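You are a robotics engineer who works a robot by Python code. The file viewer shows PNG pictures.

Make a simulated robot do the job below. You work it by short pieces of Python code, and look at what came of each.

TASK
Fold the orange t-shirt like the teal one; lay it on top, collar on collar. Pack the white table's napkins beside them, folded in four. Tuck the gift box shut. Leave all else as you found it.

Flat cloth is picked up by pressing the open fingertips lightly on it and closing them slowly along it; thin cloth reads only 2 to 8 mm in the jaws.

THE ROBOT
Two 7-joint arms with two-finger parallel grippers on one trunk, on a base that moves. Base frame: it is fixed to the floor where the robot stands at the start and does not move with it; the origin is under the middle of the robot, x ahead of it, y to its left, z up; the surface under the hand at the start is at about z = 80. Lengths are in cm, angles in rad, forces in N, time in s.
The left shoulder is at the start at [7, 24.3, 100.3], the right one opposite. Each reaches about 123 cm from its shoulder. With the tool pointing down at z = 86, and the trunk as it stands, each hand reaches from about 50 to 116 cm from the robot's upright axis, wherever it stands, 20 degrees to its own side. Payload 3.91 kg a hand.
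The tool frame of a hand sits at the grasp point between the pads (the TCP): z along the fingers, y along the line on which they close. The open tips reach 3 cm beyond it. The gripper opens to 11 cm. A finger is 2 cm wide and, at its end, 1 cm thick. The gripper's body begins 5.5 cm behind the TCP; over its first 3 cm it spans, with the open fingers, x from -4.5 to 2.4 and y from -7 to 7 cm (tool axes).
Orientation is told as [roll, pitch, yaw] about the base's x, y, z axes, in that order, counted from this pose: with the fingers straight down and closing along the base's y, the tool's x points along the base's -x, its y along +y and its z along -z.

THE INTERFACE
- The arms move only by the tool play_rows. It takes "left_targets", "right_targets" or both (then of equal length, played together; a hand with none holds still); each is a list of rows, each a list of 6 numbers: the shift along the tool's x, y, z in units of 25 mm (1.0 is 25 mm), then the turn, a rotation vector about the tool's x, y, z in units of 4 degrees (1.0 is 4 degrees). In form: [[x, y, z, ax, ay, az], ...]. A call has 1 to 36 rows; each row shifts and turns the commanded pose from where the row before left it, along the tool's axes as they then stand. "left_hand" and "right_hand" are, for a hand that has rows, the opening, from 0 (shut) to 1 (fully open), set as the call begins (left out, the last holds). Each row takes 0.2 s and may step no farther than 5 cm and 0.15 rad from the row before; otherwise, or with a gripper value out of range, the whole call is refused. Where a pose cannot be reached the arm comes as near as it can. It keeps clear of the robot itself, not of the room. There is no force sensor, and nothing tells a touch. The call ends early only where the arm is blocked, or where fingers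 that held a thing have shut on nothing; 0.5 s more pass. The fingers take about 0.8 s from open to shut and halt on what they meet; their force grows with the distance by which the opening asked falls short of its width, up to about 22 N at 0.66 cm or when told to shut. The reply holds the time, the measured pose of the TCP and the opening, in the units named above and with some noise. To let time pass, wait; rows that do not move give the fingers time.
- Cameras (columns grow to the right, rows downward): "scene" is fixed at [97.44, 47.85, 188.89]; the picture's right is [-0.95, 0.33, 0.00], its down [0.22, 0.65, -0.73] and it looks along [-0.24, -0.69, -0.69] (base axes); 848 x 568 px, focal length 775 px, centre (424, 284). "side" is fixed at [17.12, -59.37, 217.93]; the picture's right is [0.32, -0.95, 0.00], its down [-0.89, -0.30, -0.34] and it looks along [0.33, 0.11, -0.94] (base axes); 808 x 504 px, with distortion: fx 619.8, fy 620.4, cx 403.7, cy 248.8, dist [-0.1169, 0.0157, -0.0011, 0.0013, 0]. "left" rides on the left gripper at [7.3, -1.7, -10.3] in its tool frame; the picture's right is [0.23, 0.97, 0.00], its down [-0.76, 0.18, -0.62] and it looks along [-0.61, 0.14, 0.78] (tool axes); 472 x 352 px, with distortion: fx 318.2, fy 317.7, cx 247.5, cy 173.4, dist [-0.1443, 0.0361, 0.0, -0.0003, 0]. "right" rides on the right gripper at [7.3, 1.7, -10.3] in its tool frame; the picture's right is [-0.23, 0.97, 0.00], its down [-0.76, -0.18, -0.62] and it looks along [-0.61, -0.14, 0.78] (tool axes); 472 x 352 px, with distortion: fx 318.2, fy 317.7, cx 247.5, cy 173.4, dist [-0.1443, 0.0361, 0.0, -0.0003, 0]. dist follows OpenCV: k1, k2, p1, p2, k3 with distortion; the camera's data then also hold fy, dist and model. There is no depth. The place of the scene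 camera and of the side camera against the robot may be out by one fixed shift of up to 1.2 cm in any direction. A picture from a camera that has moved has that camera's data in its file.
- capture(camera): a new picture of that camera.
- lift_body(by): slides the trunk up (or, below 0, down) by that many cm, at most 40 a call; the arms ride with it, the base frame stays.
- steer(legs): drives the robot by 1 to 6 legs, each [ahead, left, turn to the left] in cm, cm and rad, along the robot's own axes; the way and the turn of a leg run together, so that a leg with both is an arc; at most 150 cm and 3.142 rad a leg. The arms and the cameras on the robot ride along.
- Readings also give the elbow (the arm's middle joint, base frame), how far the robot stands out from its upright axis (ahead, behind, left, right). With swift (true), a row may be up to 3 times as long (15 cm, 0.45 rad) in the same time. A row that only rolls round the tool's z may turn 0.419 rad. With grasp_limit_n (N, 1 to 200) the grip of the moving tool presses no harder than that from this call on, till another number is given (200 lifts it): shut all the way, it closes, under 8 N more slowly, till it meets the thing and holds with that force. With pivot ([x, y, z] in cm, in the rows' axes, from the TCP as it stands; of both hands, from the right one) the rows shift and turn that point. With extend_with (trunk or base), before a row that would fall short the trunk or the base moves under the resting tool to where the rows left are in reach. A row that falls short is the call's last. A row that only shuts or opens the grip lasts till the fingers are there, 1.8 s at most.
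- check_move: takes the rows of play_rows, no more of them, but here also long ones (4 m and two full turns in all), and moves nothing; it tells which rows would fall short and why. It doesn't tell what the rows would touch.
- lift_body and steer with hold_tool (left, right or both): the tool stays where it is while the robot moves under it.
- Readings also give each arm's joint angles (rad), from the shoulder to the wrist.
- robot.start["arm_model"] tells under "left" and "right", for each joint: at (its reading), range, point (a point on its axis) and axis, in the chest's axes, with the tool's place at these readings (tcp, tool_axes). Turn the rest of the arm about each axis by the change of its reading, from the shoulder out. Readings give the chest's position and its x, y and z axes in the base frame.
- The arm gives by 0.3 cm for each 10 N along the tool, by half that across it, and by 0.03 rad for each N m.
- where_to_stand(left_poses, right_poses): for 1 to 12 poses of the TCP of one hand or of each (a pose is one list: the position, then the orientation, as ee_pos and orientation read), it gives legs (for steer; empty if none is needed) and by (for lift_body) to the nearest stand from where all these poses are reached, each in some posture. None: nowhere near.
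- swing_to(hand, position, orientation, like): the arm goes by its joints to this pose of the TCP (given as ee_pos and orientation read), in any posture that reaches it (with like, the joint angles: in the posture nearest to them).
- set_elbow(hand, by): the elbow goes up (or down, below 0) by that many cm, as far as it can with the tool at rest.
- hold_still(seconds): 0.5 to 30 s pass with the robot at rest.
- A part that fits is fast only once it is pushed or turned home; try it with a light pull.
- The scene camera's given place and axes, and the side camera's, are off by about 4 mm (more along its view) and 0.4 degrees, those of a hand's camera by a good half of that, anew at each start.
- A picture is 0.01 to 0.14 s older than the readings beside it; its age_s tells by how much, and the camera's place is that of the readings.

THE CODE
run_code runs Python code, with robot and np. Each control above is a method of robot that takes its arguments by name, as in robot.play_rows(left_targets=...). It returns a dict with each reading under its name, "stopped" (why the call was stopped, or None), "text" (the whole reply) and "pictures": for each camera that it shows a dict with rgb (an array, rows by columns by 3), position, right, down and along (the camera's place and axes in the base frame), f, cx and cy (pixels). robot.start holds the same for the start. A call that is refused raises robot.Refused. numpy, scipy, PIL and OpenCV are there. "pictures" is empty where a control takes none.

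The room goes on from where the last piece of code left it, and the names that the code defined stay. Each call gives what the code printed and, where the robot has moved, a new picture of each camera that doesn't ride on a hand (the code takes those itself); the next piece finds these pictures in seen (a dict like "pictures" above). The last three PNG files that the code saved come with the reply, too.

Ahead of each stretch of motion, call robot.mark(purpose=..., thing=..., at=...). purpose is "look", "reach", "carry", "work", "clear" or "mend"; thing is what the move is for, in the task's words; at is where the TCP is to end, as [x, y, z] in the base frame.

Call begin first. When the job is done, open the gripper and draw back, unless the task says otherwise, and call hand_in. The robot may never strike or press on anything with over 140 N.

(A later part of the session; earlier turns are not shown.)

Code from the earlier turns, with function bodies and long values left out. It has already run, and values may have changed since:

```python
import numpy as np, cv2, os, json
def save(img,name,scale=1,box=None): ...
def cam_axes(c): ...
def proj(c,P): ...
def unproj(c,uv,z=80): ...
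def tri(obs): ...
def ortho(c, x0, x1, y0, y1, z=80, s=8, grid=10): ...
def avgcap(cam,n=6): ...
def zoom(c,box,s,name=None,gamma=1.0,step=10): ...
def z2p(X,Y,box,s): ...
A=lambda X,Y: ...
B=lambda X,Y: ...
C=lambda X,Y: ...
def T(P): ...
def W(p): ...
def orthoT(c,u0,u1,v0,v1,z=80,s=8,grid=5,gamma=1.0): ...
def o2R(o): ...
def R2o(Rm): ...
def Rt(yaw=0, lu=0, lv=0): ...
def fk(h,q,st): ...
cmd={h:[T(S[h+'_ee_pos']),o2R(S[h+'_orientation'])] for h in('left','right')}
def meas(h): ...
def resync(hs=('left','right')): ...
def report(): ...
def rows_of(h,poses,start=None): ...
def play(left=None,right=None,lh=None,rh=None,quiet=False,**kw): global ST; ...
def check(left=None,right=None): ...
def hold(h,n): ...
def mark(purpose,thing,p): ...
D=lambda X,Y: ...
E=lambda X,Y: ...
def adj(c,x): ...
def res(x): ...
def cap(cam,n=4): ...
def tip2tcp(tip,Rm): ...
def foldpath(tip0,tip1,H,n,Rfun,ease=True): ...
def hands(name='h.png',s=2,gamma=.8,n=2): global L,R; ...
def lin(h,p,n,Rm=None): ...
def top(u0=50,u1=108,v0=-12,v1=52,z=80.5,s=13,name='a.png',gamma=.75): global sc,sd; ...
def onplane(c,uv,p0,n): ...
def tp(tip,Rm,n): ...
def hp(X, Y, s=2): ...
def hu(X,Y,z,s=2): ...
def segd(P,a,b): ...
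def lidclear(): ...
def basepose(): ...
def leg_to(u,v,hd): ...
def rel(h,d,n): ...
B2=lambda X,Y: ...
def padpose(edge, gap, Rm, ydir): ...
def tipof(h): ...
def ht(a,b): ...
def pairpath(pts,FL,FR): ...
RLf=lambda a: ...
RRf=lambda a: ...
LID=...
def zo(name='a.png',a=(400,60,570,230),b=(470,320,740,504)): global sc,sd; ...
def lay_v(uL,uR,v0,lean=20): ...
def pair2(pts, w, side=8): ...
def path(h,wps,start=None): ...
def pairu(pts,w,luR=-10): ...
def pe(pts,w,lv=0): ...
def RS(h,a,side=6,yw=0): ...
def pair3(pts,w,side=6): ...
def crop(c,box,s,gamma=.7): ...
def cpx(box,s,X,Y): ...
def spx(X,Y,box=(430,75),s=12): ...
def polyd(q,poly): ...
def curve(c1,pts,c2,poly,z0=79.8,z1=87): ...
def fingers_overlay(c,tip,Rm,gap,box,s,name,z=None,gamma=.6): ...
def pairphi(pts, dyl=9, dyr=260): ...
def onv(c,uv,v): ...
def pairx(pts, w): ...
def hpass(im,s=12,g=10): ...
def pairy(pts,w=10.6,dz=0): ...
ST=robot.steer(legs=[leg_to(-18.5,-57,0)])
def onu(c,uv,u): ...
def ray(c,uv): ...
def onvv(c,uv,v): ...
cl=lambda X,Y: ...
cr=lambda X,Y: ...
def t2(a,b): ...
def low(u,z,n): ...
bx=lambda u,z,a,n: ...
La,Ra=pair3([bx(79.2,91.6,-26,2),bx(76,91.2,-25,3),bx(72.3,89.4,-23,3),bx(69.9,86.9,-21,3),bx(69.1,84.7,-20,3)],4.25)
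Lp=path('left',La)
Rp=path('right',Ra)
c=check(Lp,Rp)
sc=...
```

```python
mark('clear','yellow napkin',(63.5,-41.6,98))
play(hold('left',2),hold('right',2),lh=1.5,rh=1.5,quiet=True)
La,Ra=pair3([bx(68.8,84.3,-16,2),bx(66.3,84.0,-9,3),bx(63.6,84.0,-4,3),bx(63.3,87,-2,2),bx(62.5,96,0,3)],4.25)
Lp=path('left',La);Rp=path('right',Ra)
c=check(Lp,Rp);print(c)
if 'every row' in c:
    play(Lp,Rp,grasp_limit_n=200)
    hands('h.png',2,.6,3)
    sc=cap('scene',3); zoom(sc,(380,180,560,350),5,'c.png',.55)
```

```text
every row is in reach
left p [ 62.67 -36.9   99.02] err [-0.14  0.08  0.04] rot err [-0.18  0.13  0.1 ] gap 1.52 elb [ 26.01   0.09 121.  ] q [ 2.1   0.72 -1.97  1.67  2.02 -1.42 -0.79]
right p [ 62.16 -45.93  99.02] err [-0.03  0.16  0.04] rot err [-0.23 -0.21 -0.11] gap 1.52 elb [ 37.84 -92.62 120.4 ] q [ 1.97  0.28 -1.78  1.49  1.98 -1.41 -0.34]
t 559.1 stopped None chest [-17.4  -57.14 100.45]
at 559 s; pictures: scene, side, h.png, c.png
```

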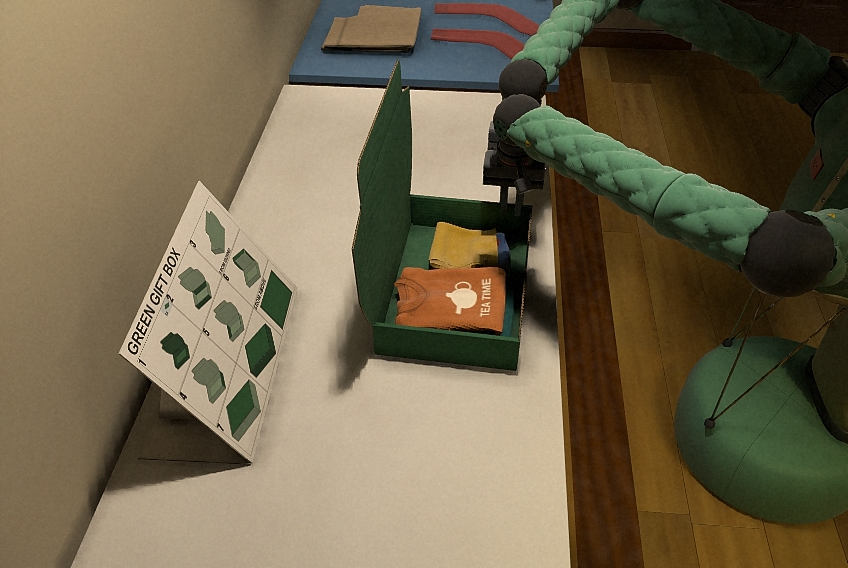

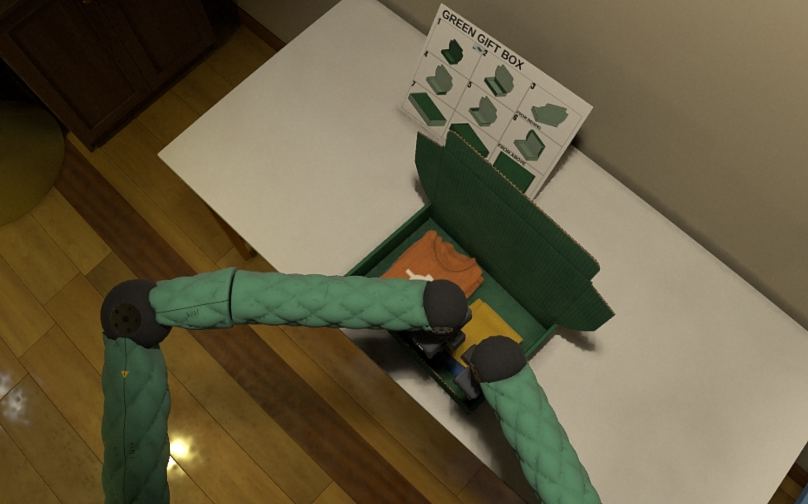

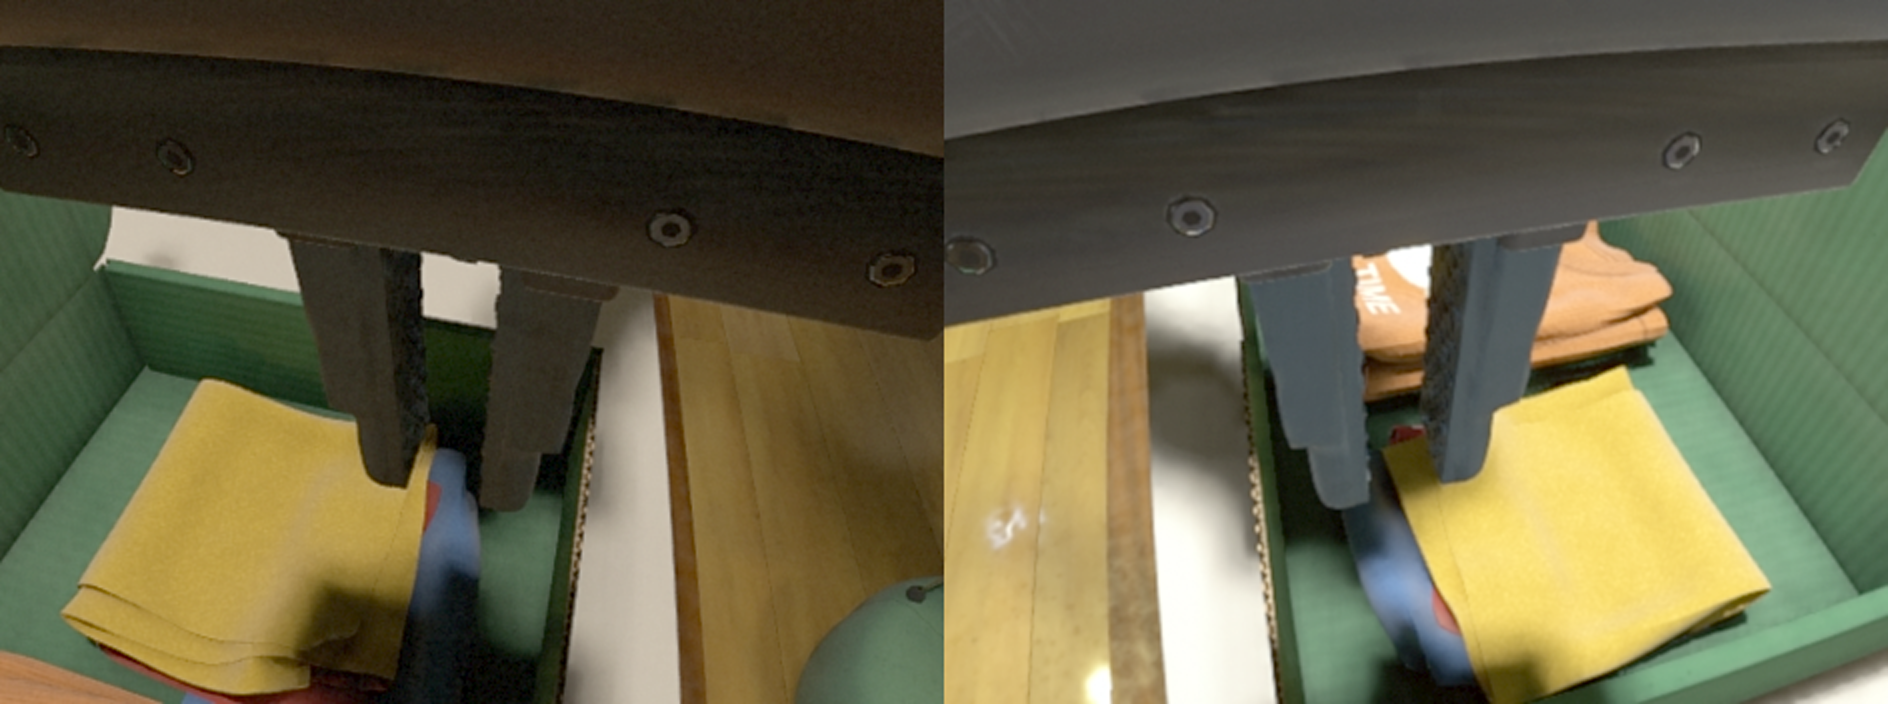

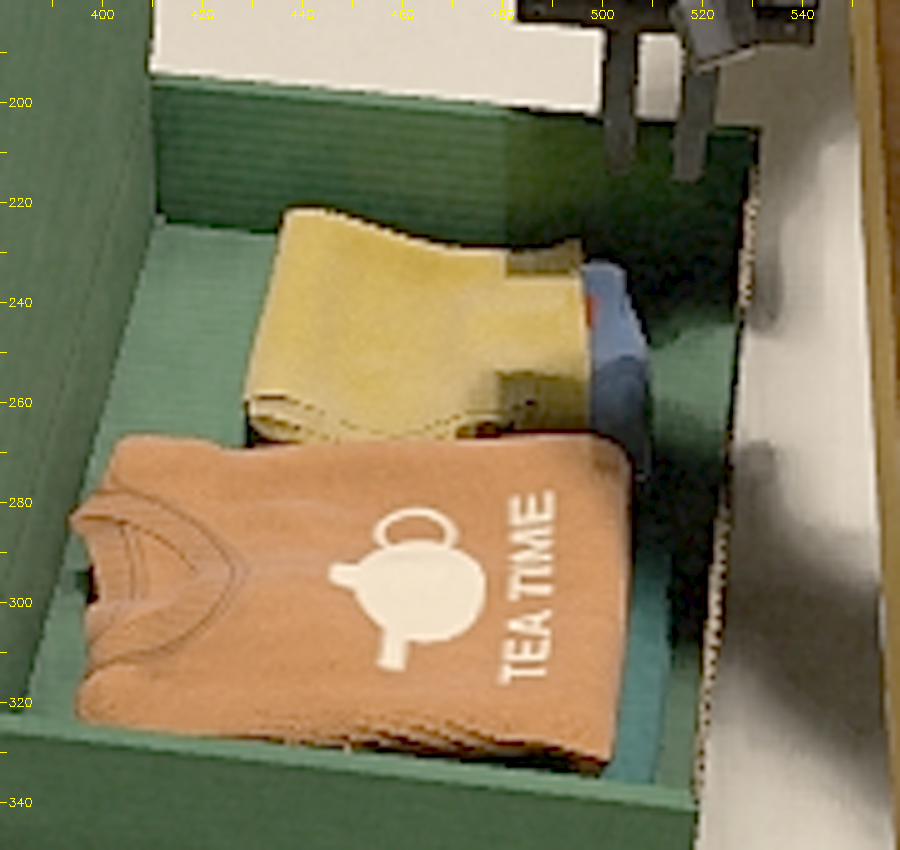

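```python
sc=cap('scene',8); sd=cap('side',10)
print(np.round(np.array(LID)[[0,-1]],1),np.array(LID).shape)
zoom(sd,(400,115,630,345),5,'c.png',.55)
zoom(sc,(340,50,440,340),4,'d.png',.55)
save(np.hstack([zoom(sd,(400,60,600,205),5,None,.8)[:720],zoom(sc,(185,230,305,450),720/220,None,.8)[:720]]),'e.png')
```

```text
[[ 86.7 -13.   88. ]
 [ 86.  -50.  121. ]] (171, 3)
at 559 s; pictures: c.png, d.png, e.png
```

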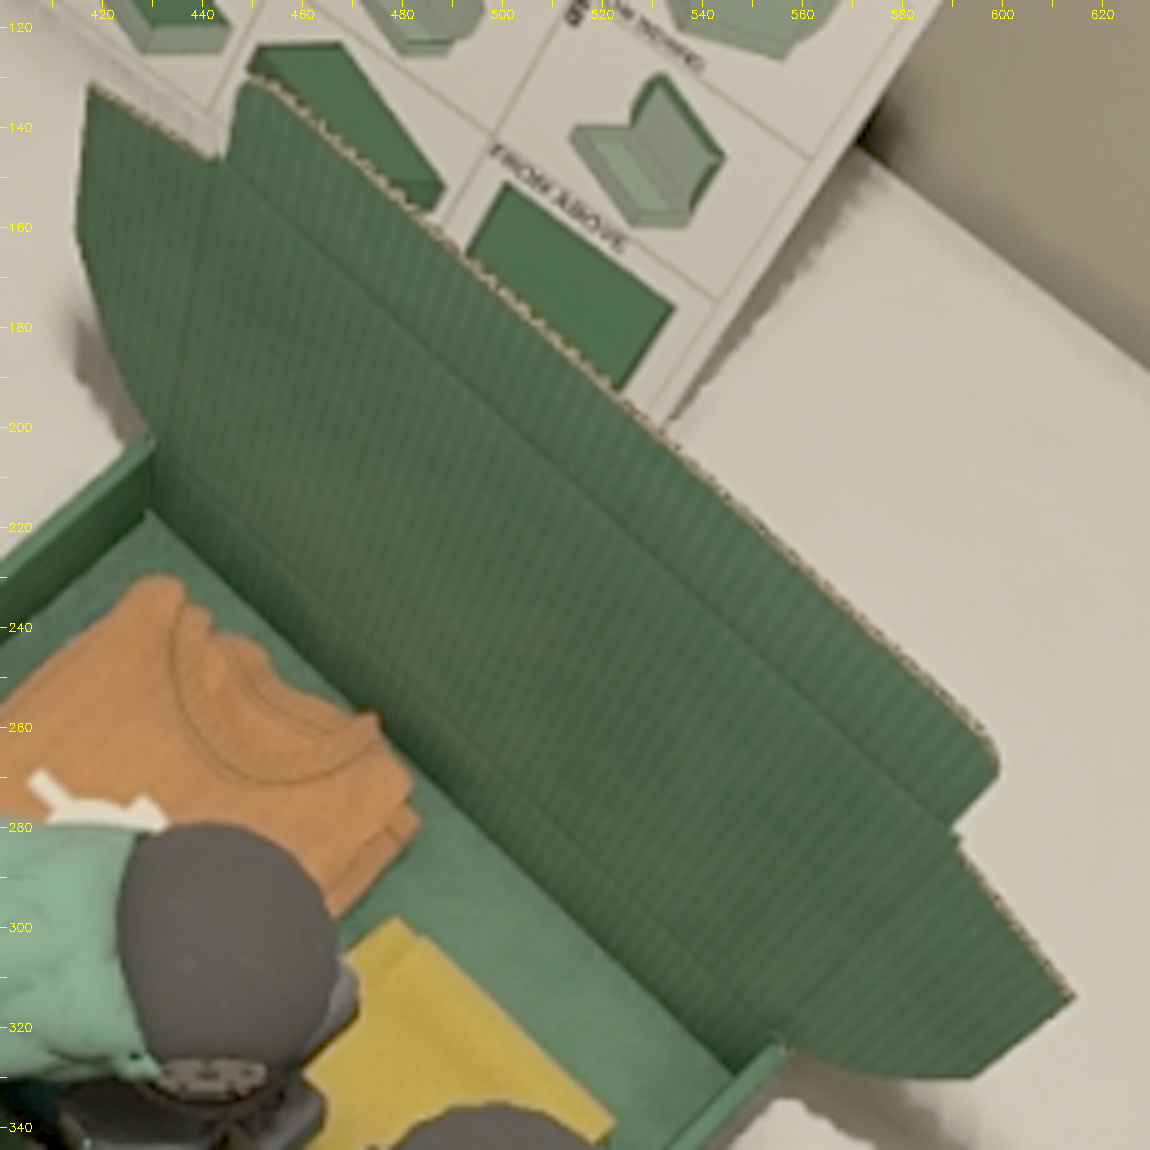

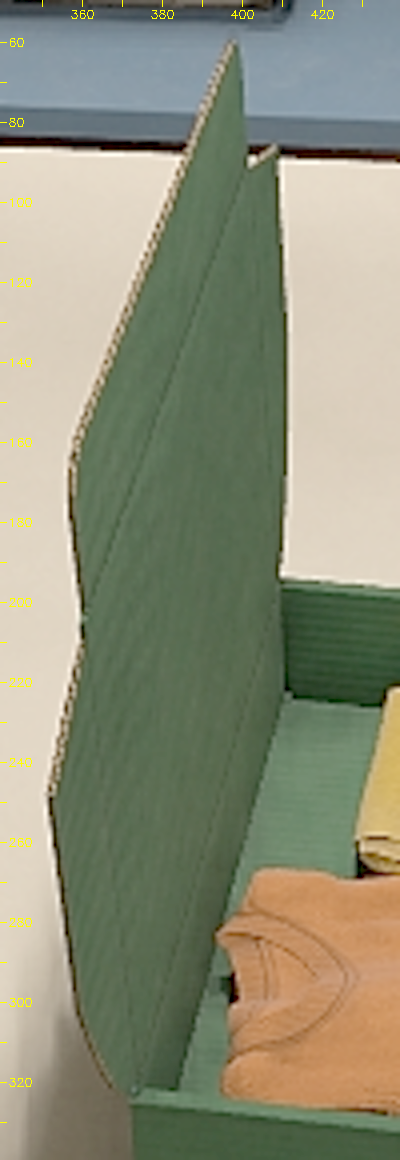

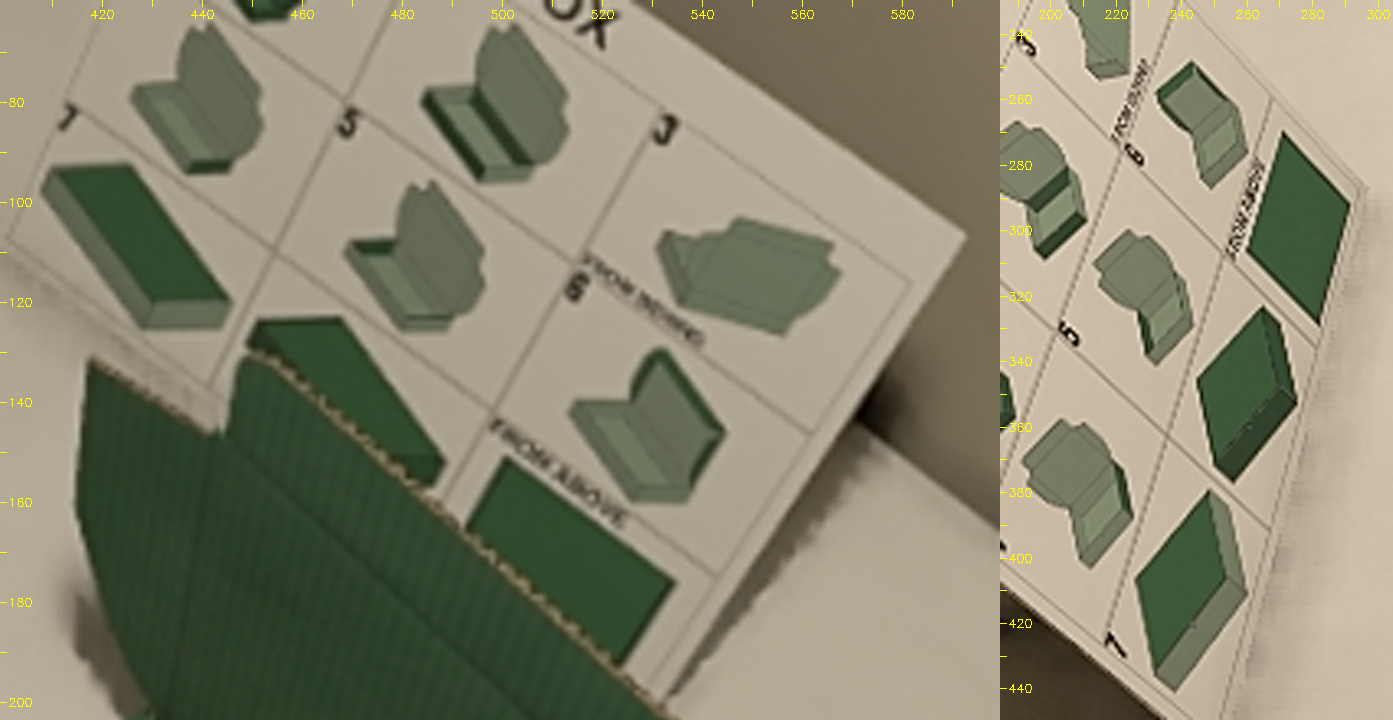

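```python
sdp=lambda X,Y:(sd,(400+X/5-.5,115+Y/5-.5)); scp=lambda X,Y:(sc,(340+X/4-.5,50+Y/4-.5))
pts={'wingL tip':t2(sdp(90,85),scp(52,795)),'wingR tip':t2(sdp(1076,997),scp(275,147)),'notch L':t2(sdp(222,158),scp(84,618)),'notch R':t2(sdp(955,833),scp(247,168)),
'flap L':t2(sdp(247,78),scp(72,462)),'flap R':t2(sdp(990,742),scp(232,42)),'wingL knee':t2(sdp(77,232),scp(78,1010)),'wingR knee':t2(sdp(972,1078),scp(286,300)),'BL':t2(sdp(153,435),scp(131,1097)),'BR':t2(sdp(787,1045),scp(282,577))}
for k,v in pts.items(): print(k,v)
Pn=np.array([v[0] for v in pts.values()]); cen=Pn.mean(0); nn=np.linalg.svd(Pn-cen)[2][2]; nn*=np.sign(nn[0]); print(cen,nn,(Pn-cen)@nn)
print('yaw',np.degrees(np.arctan2(nn[1],nn[0])),'tilt',np.degrees(np.arcsin(-nn[2])))
```

```text
wingL tip (array([ 88.14,  -7.19, 110.81]), array([0.05, 0.05]))
wingR tip (array([ 84.54, -58.04, 110.82]), array([0.05, 0.05]))
notch L (array([ 87.71, -14.24, 114.06]), array([0.03, 0.03]))
notch R (array([ 85.2 , -50.97, 113.59]), array([0.12, 0.12]))
flap L (array([ 87.76, -14.98, 120.9 ]), array([0.1, 0.1]))
flap R (array([ 85.53, -49.75, 120.72]), array([0.02, 0.02]))
wingL knee (array([87.75, -7.18, 99.13]), array([0.03, 0.03]))
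wingR knee (array([ 83.57, -57.84, 101.83]), array([0.5, 0.5]))
BL (array([ 86.85, -12.95,  88.07]), array([0.02, 0.02]))
BR (array([ 83.85, -52.04,  88.37]), array([0.02, 0.02]))
[ 86.09 -32.52 106.83] [ 1.   -0.07 -0.04] [-0.    0.17 -0.04  0.2  -0.23  0.14  0.1  -0.42  0.1  -0.01]
yaw -4.2511717046237525 tilt 2.4125738115316664
at 559 s; pictures: none, as the robot has not moved
```

```python
BY=np.radians(-4.1)
EA=np.array([np.cos(BY),np.sin(BY),0]); EB=np.array([-np.sin(BY),np.cos(BY),0]); EZ=np.array([0,0,1.])
BO=np.array([85.27,-32.55,88.1])
def BX(a,b,z): return BO+a*EA+b*EB+z*EZ
def toB(P): return (np.array(P)-BO)@np.array([EA,EB,EZ]).T
for k,v in pts.items(): print(k,toB(v[0]))
def planeview(c,o,e1,e2,r1,r2,s=22,gamma=.5,grid=5):
    xs=r1[0]+(np.arange(int(abs(r1[1]-r1[0])*s))+.5)/s*np.sign(r1[1]-r1[0]); ys=r2[0]+(np.arange(int(abs(r2[1]-r2[0])*s))+.5)/s*np.sign(r2[1]-r2[0])
    X,Y=np.meshgrid(xs,ys); P=o+X[...,None]*e1+Y[...,None]*e2
    uv=proj(c,W(P)).astype(np.float32); im=cv2.remap(c['rgb'],uv[...,0],uv[...,1],cv2.INTER_CUBIC)
    im=(255*(im/255.)**gamma).astype(np.uint8).copy()
    if grid:
        for x in np.arange(np.ceil(min(r1)/grid)*grid,max(r1),grid):
            cc=int(abs(x-r1[0])*s); cv2.putText(im,'%d'%x,(cc-8,12),0,.4,(255,255,0),1)
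            for y in np.arange(np.ceil(min(r2)/grid)*grid,max(r2),grid):
                rr=int(abs(y-r2[0])*s); cv2.drawMarker(im,(cc,rr),(255,255,0),0,5,1); cv2.putText(im,'%d'%y,(2,rr+4),0,.4,(255,255,0),1)
    return im
eup=np.sin(np.radians(2.4))*EA+np.cos(np.radians(2.4))*EZ
im=planeview(sd,BO,EB,eup,(28,-28),(35,-3),26,.45)
save(im,'c.png'); save(hpass(planeview(sd,BO,EB,eup,(28,-28),(35,-3),26,1,0),10,7),'d.png')
save(planeview(sd,BO,EB,EA,(24,-24),(3,-30),28,.5),'e.png')
```

```text
wingL tip [ 1.05 25.5  22.71]
wingR tip [  1.09 -25.47  22.72]
notch L [ 1.13 18.43 25.96]
notch R [  1.25 -18.38  25.49]
flap L [ 1.22 17.71 32.8 ]
flap R [  1.49 -17.13  32.62]
wingL knee [ 0.66 25.48 11.03]
wingR knee [  0.12 -25.35  13.73]
BL [ 0.17 19.67 -0.03]
BR [ -0.02 -19.54   0.27]
at 559 s; pictures: c.png, d.png, e.png
```

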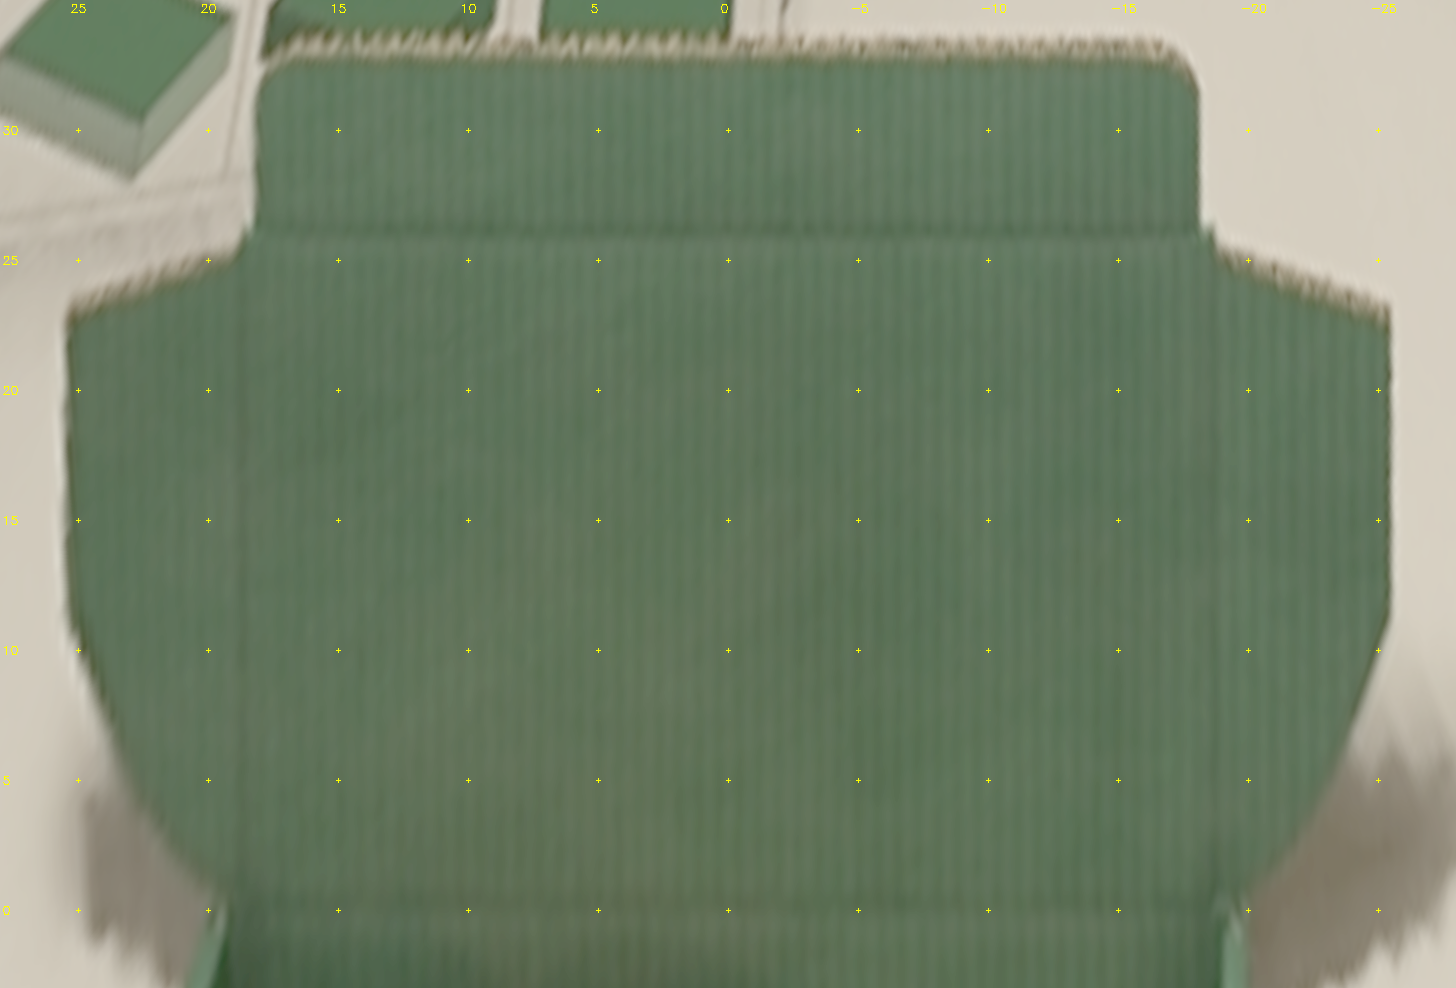

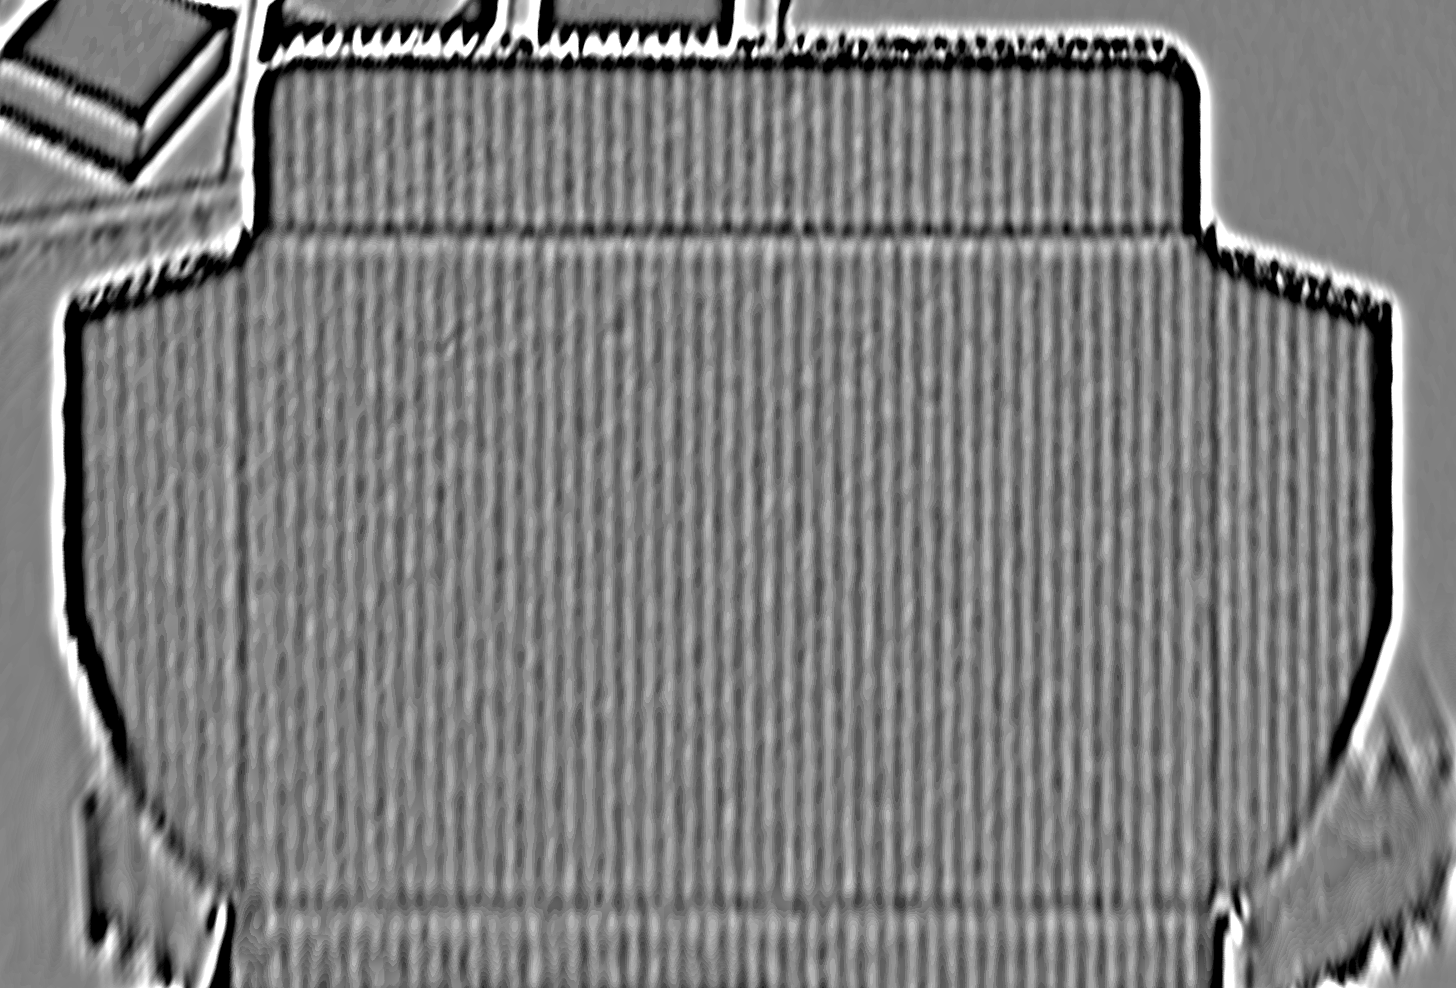

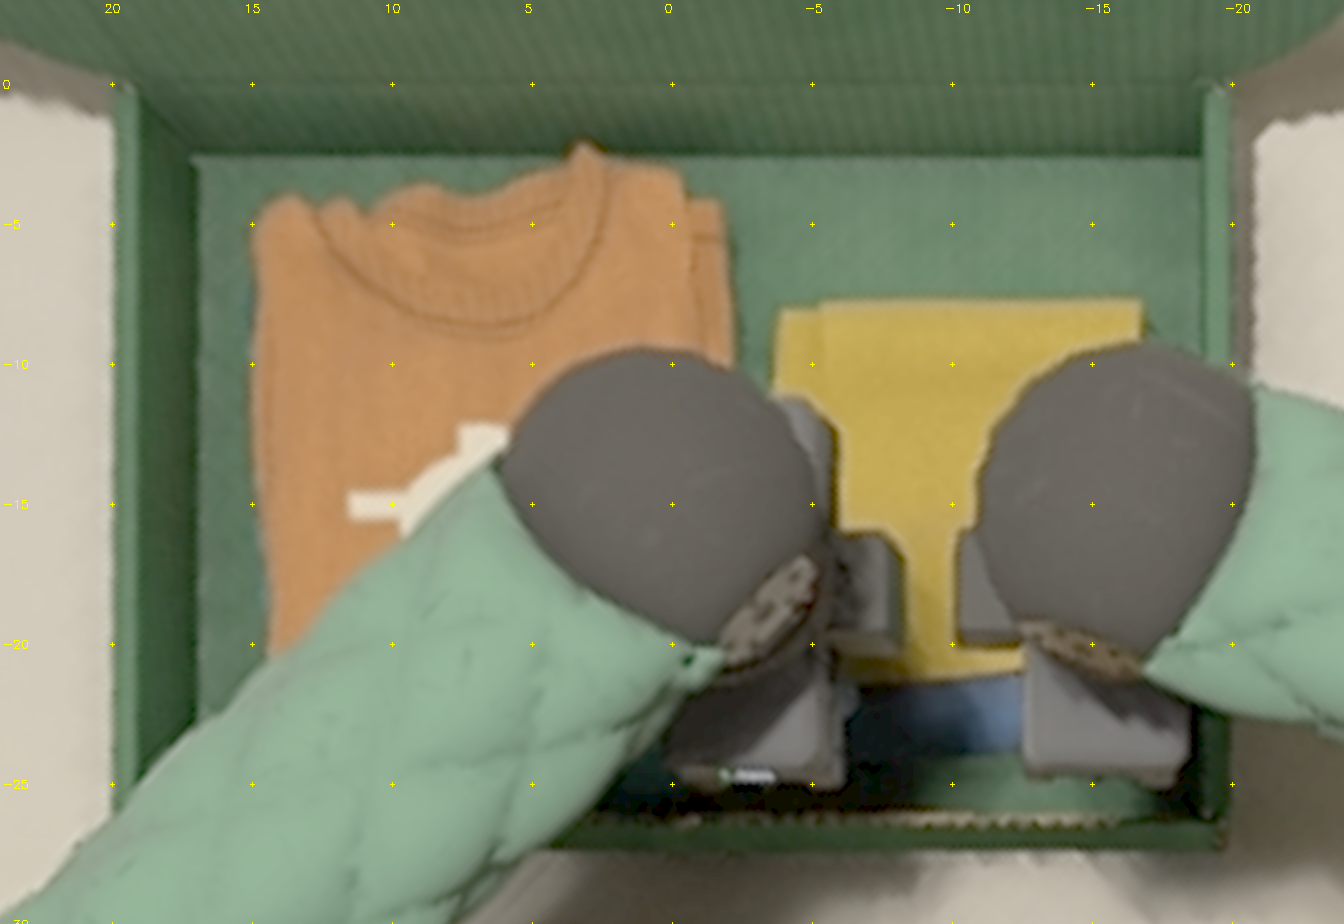

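```python
print({k:ST[k] for k in ST if 'stand' in k or 'extent' in k or 'out' in k})
pb=BX(-92,0,0); print(pb)
mark('reach','gift box',BX(1.4,-1,32))
ST=robot.steer(legs=[leg_to(pb[0],pb[1],-4.1)]); resync(); print(basepose(),ST['stopped'])
ST=robot.lift_body(by=12); resync(); report()
```

```text
{"left joints allow a turn about the tool's z of": [2.269, -2.443], "right joints allow a turn about the tool's z of": [2.443, -2.618], 'stands out': [88.0, 27.0, 67.0, 44.0]}
[ -6.49 -25.97  88.1 ]
(np.float64(-6.004338111798596), np.float64(-27.007068034853447), np.float64(-0.07912097952136088)) None
left p [ 76.53 -13.45 110.85] err [0. 0. 0.] rot err [0. 0. 0.] gap 1.52 elb [ 43.09  26.63 132.9 ] q [ 2.1   0.72 -1.98  1.67  2.03 -1.42 -0.79]
right p [ 75.19 -22.42 110.86] err [0. 0. 0.] rot err [0. 0. 0.] gap 1.52 elb [ 46.74 -66.87 132.4 ] q [ 1.97  0.28 -1.78  1.49  1.98 -1.41 -0.34]
t 563.9 stopped None chest [ -4.99 -26.66 112.36]
at 564 s; pictures: scene, side
```

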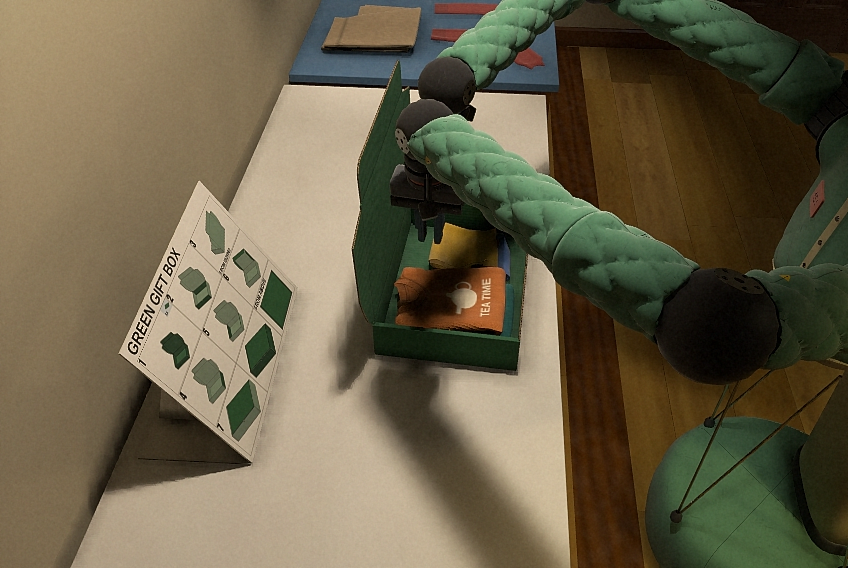

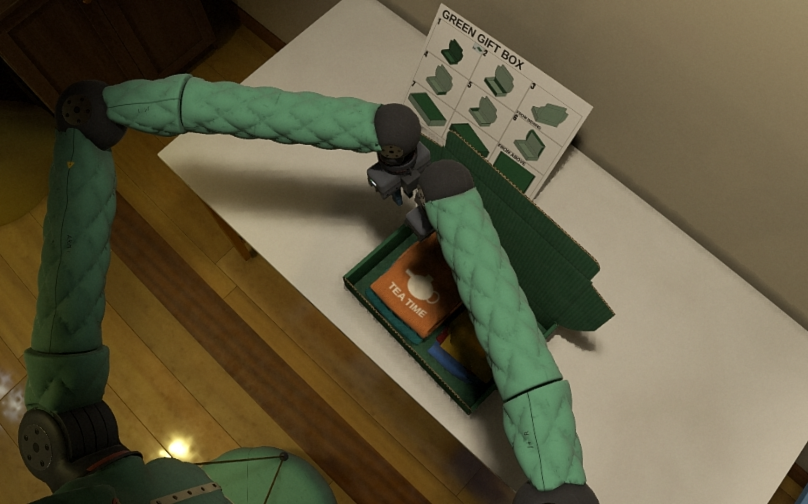

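```python
def Rzx(z,x):
    z=np.array(z,float);z/=np.linalg.norm(z);x=np.array(x,float);x=x-z*(x@z);x/=np.linalg.norm(x);return np.stack([x,np.cross(z,x),z],1)
LAM=2.4
def lidax(lam): l=np.radians(lam); return np.sin(l)*EA+np.cos(l)*EZ, np.cos(l)*EA-np.sin(l)*EZ
def flap_pose(th,r,b=-1,lam=None,dn=0):
    lam=LAM if lam is None else lam
    up,nr=lidax(lam); d,dnr=lidax(lam-th); H=BO+26.05*up+b*EB
    Rm=Rzx(-d,-EB); return tip2tcp(H+r*d+dn*dnr,Rm),Rm
def wing_pose(h,th,r,hh=17,lam=None,dn=0):
    lam=LAM if lam is None else lam
    s=1 if h=='left' else -1
    up,nr=lidax(lam); t=np.radians(th); w=np.cos(t)*s*EB-np.sin(t)*nr; wn=np.sin(t)*s*EB+np.cos(t)*nr
    H=BO+hh*up+s*18.7*EB; Rm=Rzx(-w,-up); return tip2tcp(H+r*w+dn*wn,Rm),Rm
Rp=path('right',[tp(BX(-9,4,29),Rzx(-EZ,-EB),3),tp(BX(-4,0.5,35.5),Rzx(-EZ,-EB),3),flap_pose(0,8.6)+(3,)])
Lp=path('left',[tp(BX(-8,26,19),Rzx(-EZ-EB,EB),6),wing_pose('left',0,9.5)+(7,)])
print(check(Lp,Rp))
arc=[flap_pose(0,2.6)]+[flap_pose(t,2.6) for t in np.arange(8,137,8)]
print('flap',check(None,Rp+arc), check(Lp+[Lp[-1]]*(len(Rp+arc)-len(Lp)),Rp+arc))
print('left wing',check(Lp+[wing_pose('left',0,2.7)]+[wing_pose('left',t,2.7) for t in np.arange(8,129,8)],[ (cmd['right'][0]+np.array([0,-4.*i,0]),cmd['right'][1]) for i in range(1,10)]))
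```

```text
every row is in reach
flap every row is in reach every row is in reach
left wing every row is in reach
at 564 s; pictures: scene, side
```

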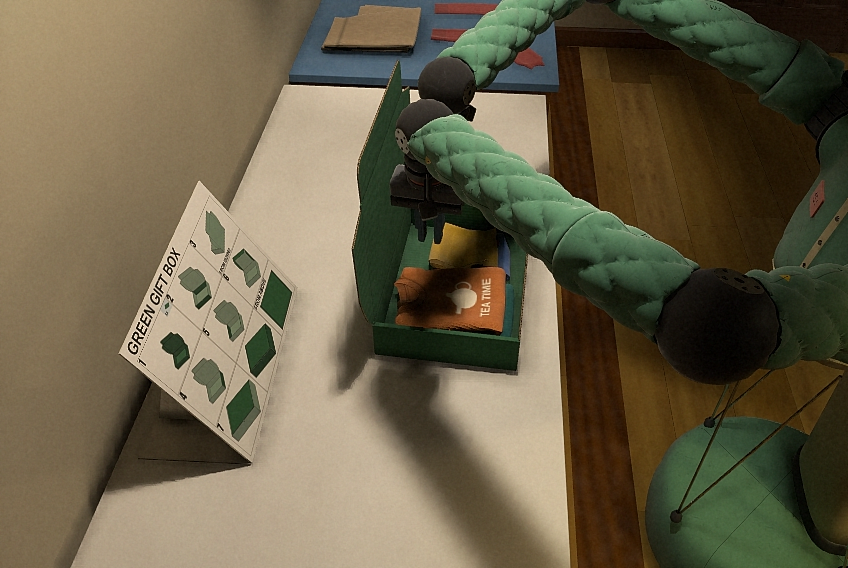

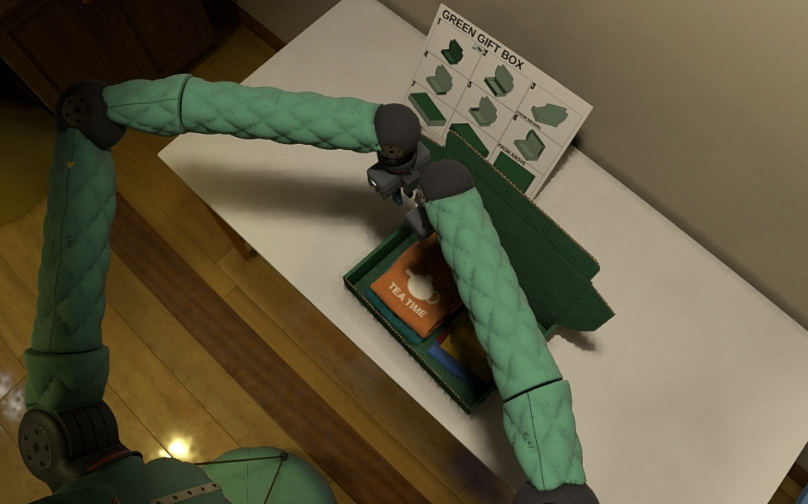

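```python
play(Lp,Rp,lh=3.5,rh=3.5)
hands('h.png',2,.7,3)
```

```text
left p [ 88.21  -1.55 105.12] err [-0.01 -0.07  0.03] rot err [ 0.09 -0.01 -0.22] gap 3.53 elb [ 41.24  33.25 101.5 ] q [ 1.22  0.88 -1.1   1.26  2.83 -1.25 -1.41]
right p [ 86.78 -33.57 125.74] err [0.   0.09 0.02] rot err [-0.24 -0.21 -0.02] gap 3.53 elb [ 46.16 -62.86 136.1 ] q [ 2.04  0.2  -1.77  1.    2.03 -1.76 -0.79]
t 567.5 stopped None chest [ -4.94 -26.54 112.43]
at 568 s; pictures: scene, side, h.png
```

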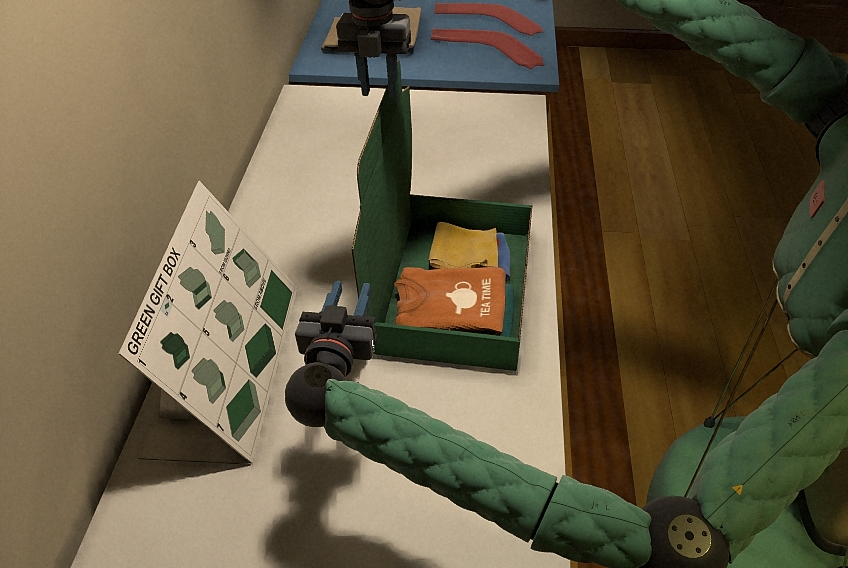

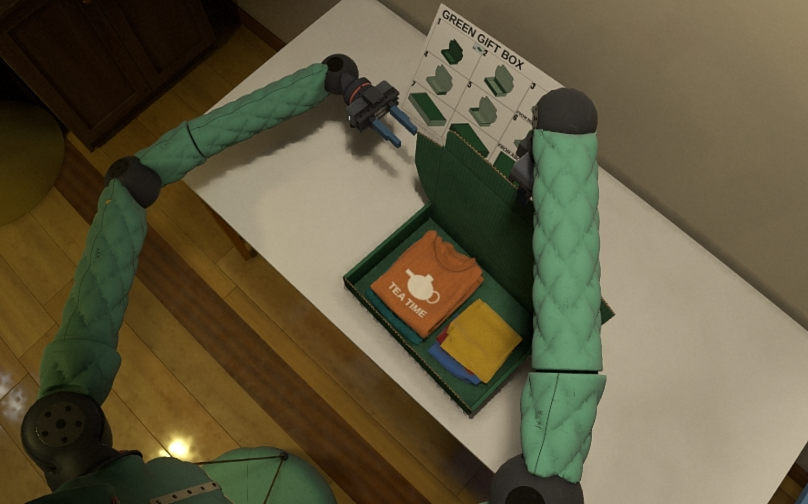

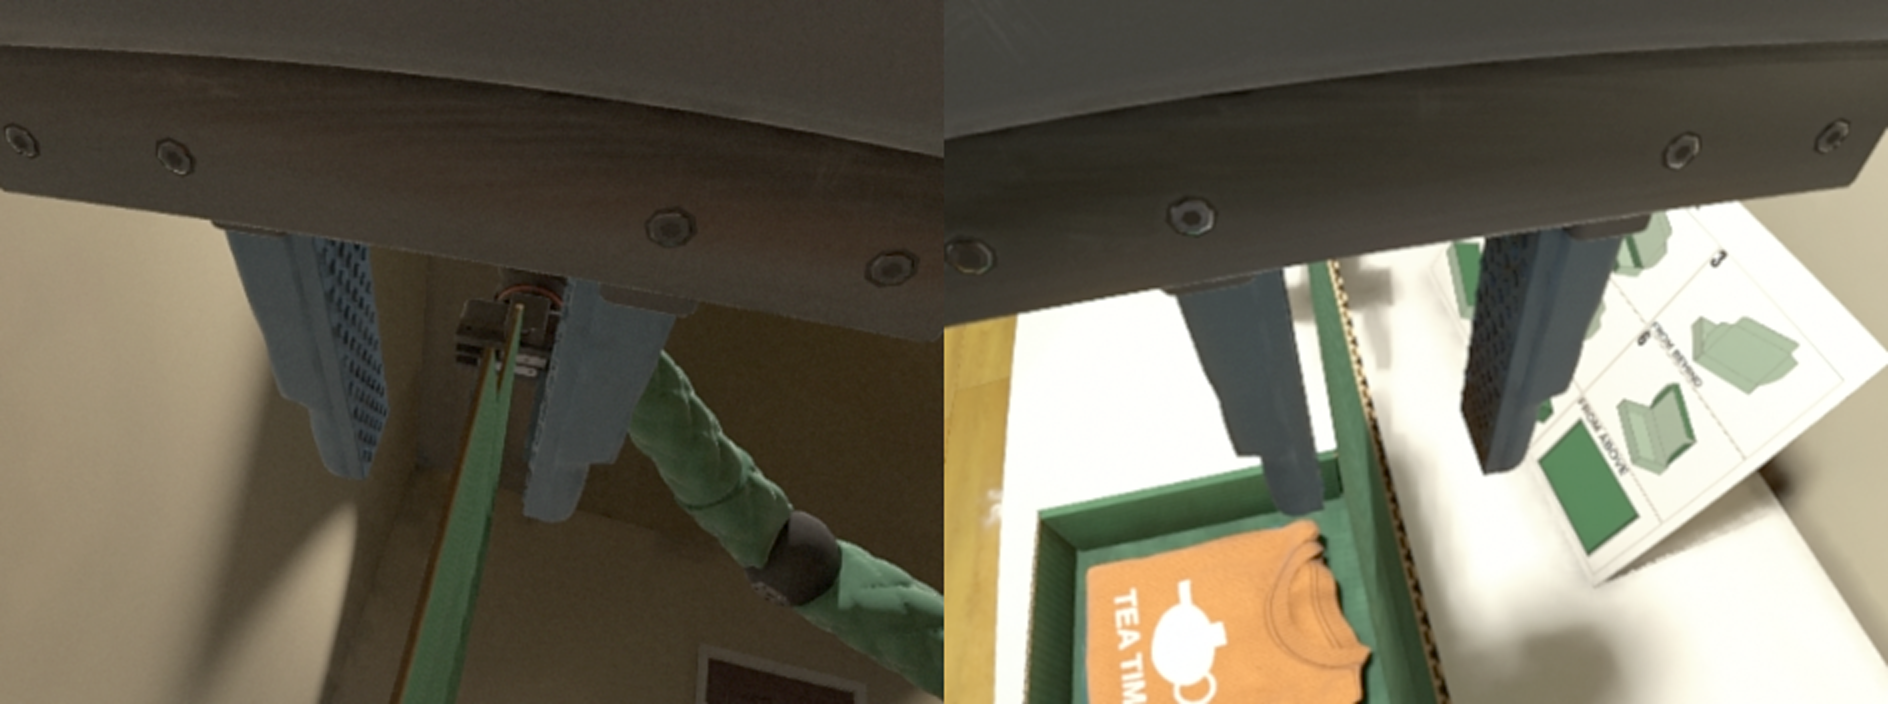

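```python
R=cap('right',6);L=cap('left',6)
for X,Y in [(1335,270),(1390,490),(1445,695)]: print(toB(onplane(*hp(X,Y),BX(0,0,32.8),EZ)))
print('edge width',toB(onplane(*hp(1425,650),BX(0,0,32.8),EZ)),toB(onplane(*hp(1439,650),BX(0,0,32.8),EZ)))
for X,Y in [(488,350),(450,495),(398,690)]: print(toB(onplane(*hp(X,Y),BX(0,25.45,0),EB)))
print(toB(tipof('right')),toB(tipof('left')))
print([toB(BO+h*eup) for h in(17,22.7,32.8)])
save(np.hstack([crop(R,(200,260,290,352),9,.8),crop(L,(170,260,260,352),9,.5)]),'c.png')
# packed contents, for the record
sd=cap('side',6); save(planeview(sd,BX(0,0,-4),EB,EA,(24,-24),(3,-30),26,.6),'d.png')
```

```text
[ 1.47  7.53 32.8 ]
[ 1.43 -0.93 32.8 ]
[ 1.46 -6.14 32.8 ]
edge width [ 1.28 -5.08 32.8 ] [ 1.59 -5.16 32.8 ]
[ 0.9  25.45 22.59]
[ 0.72 25.45 17.31]
[ 0.55 25.45 12.11]
[ 1.45 -1.   34.62] [ 0.71 28.2  16.99]
[array([ 0.71, -0.  , 16.99]), array([ 0.95, -0.  , 22.68]), array([ 1.37, -0.  , 32.77])]
at 568 s; pictures: c.png, d.png
```

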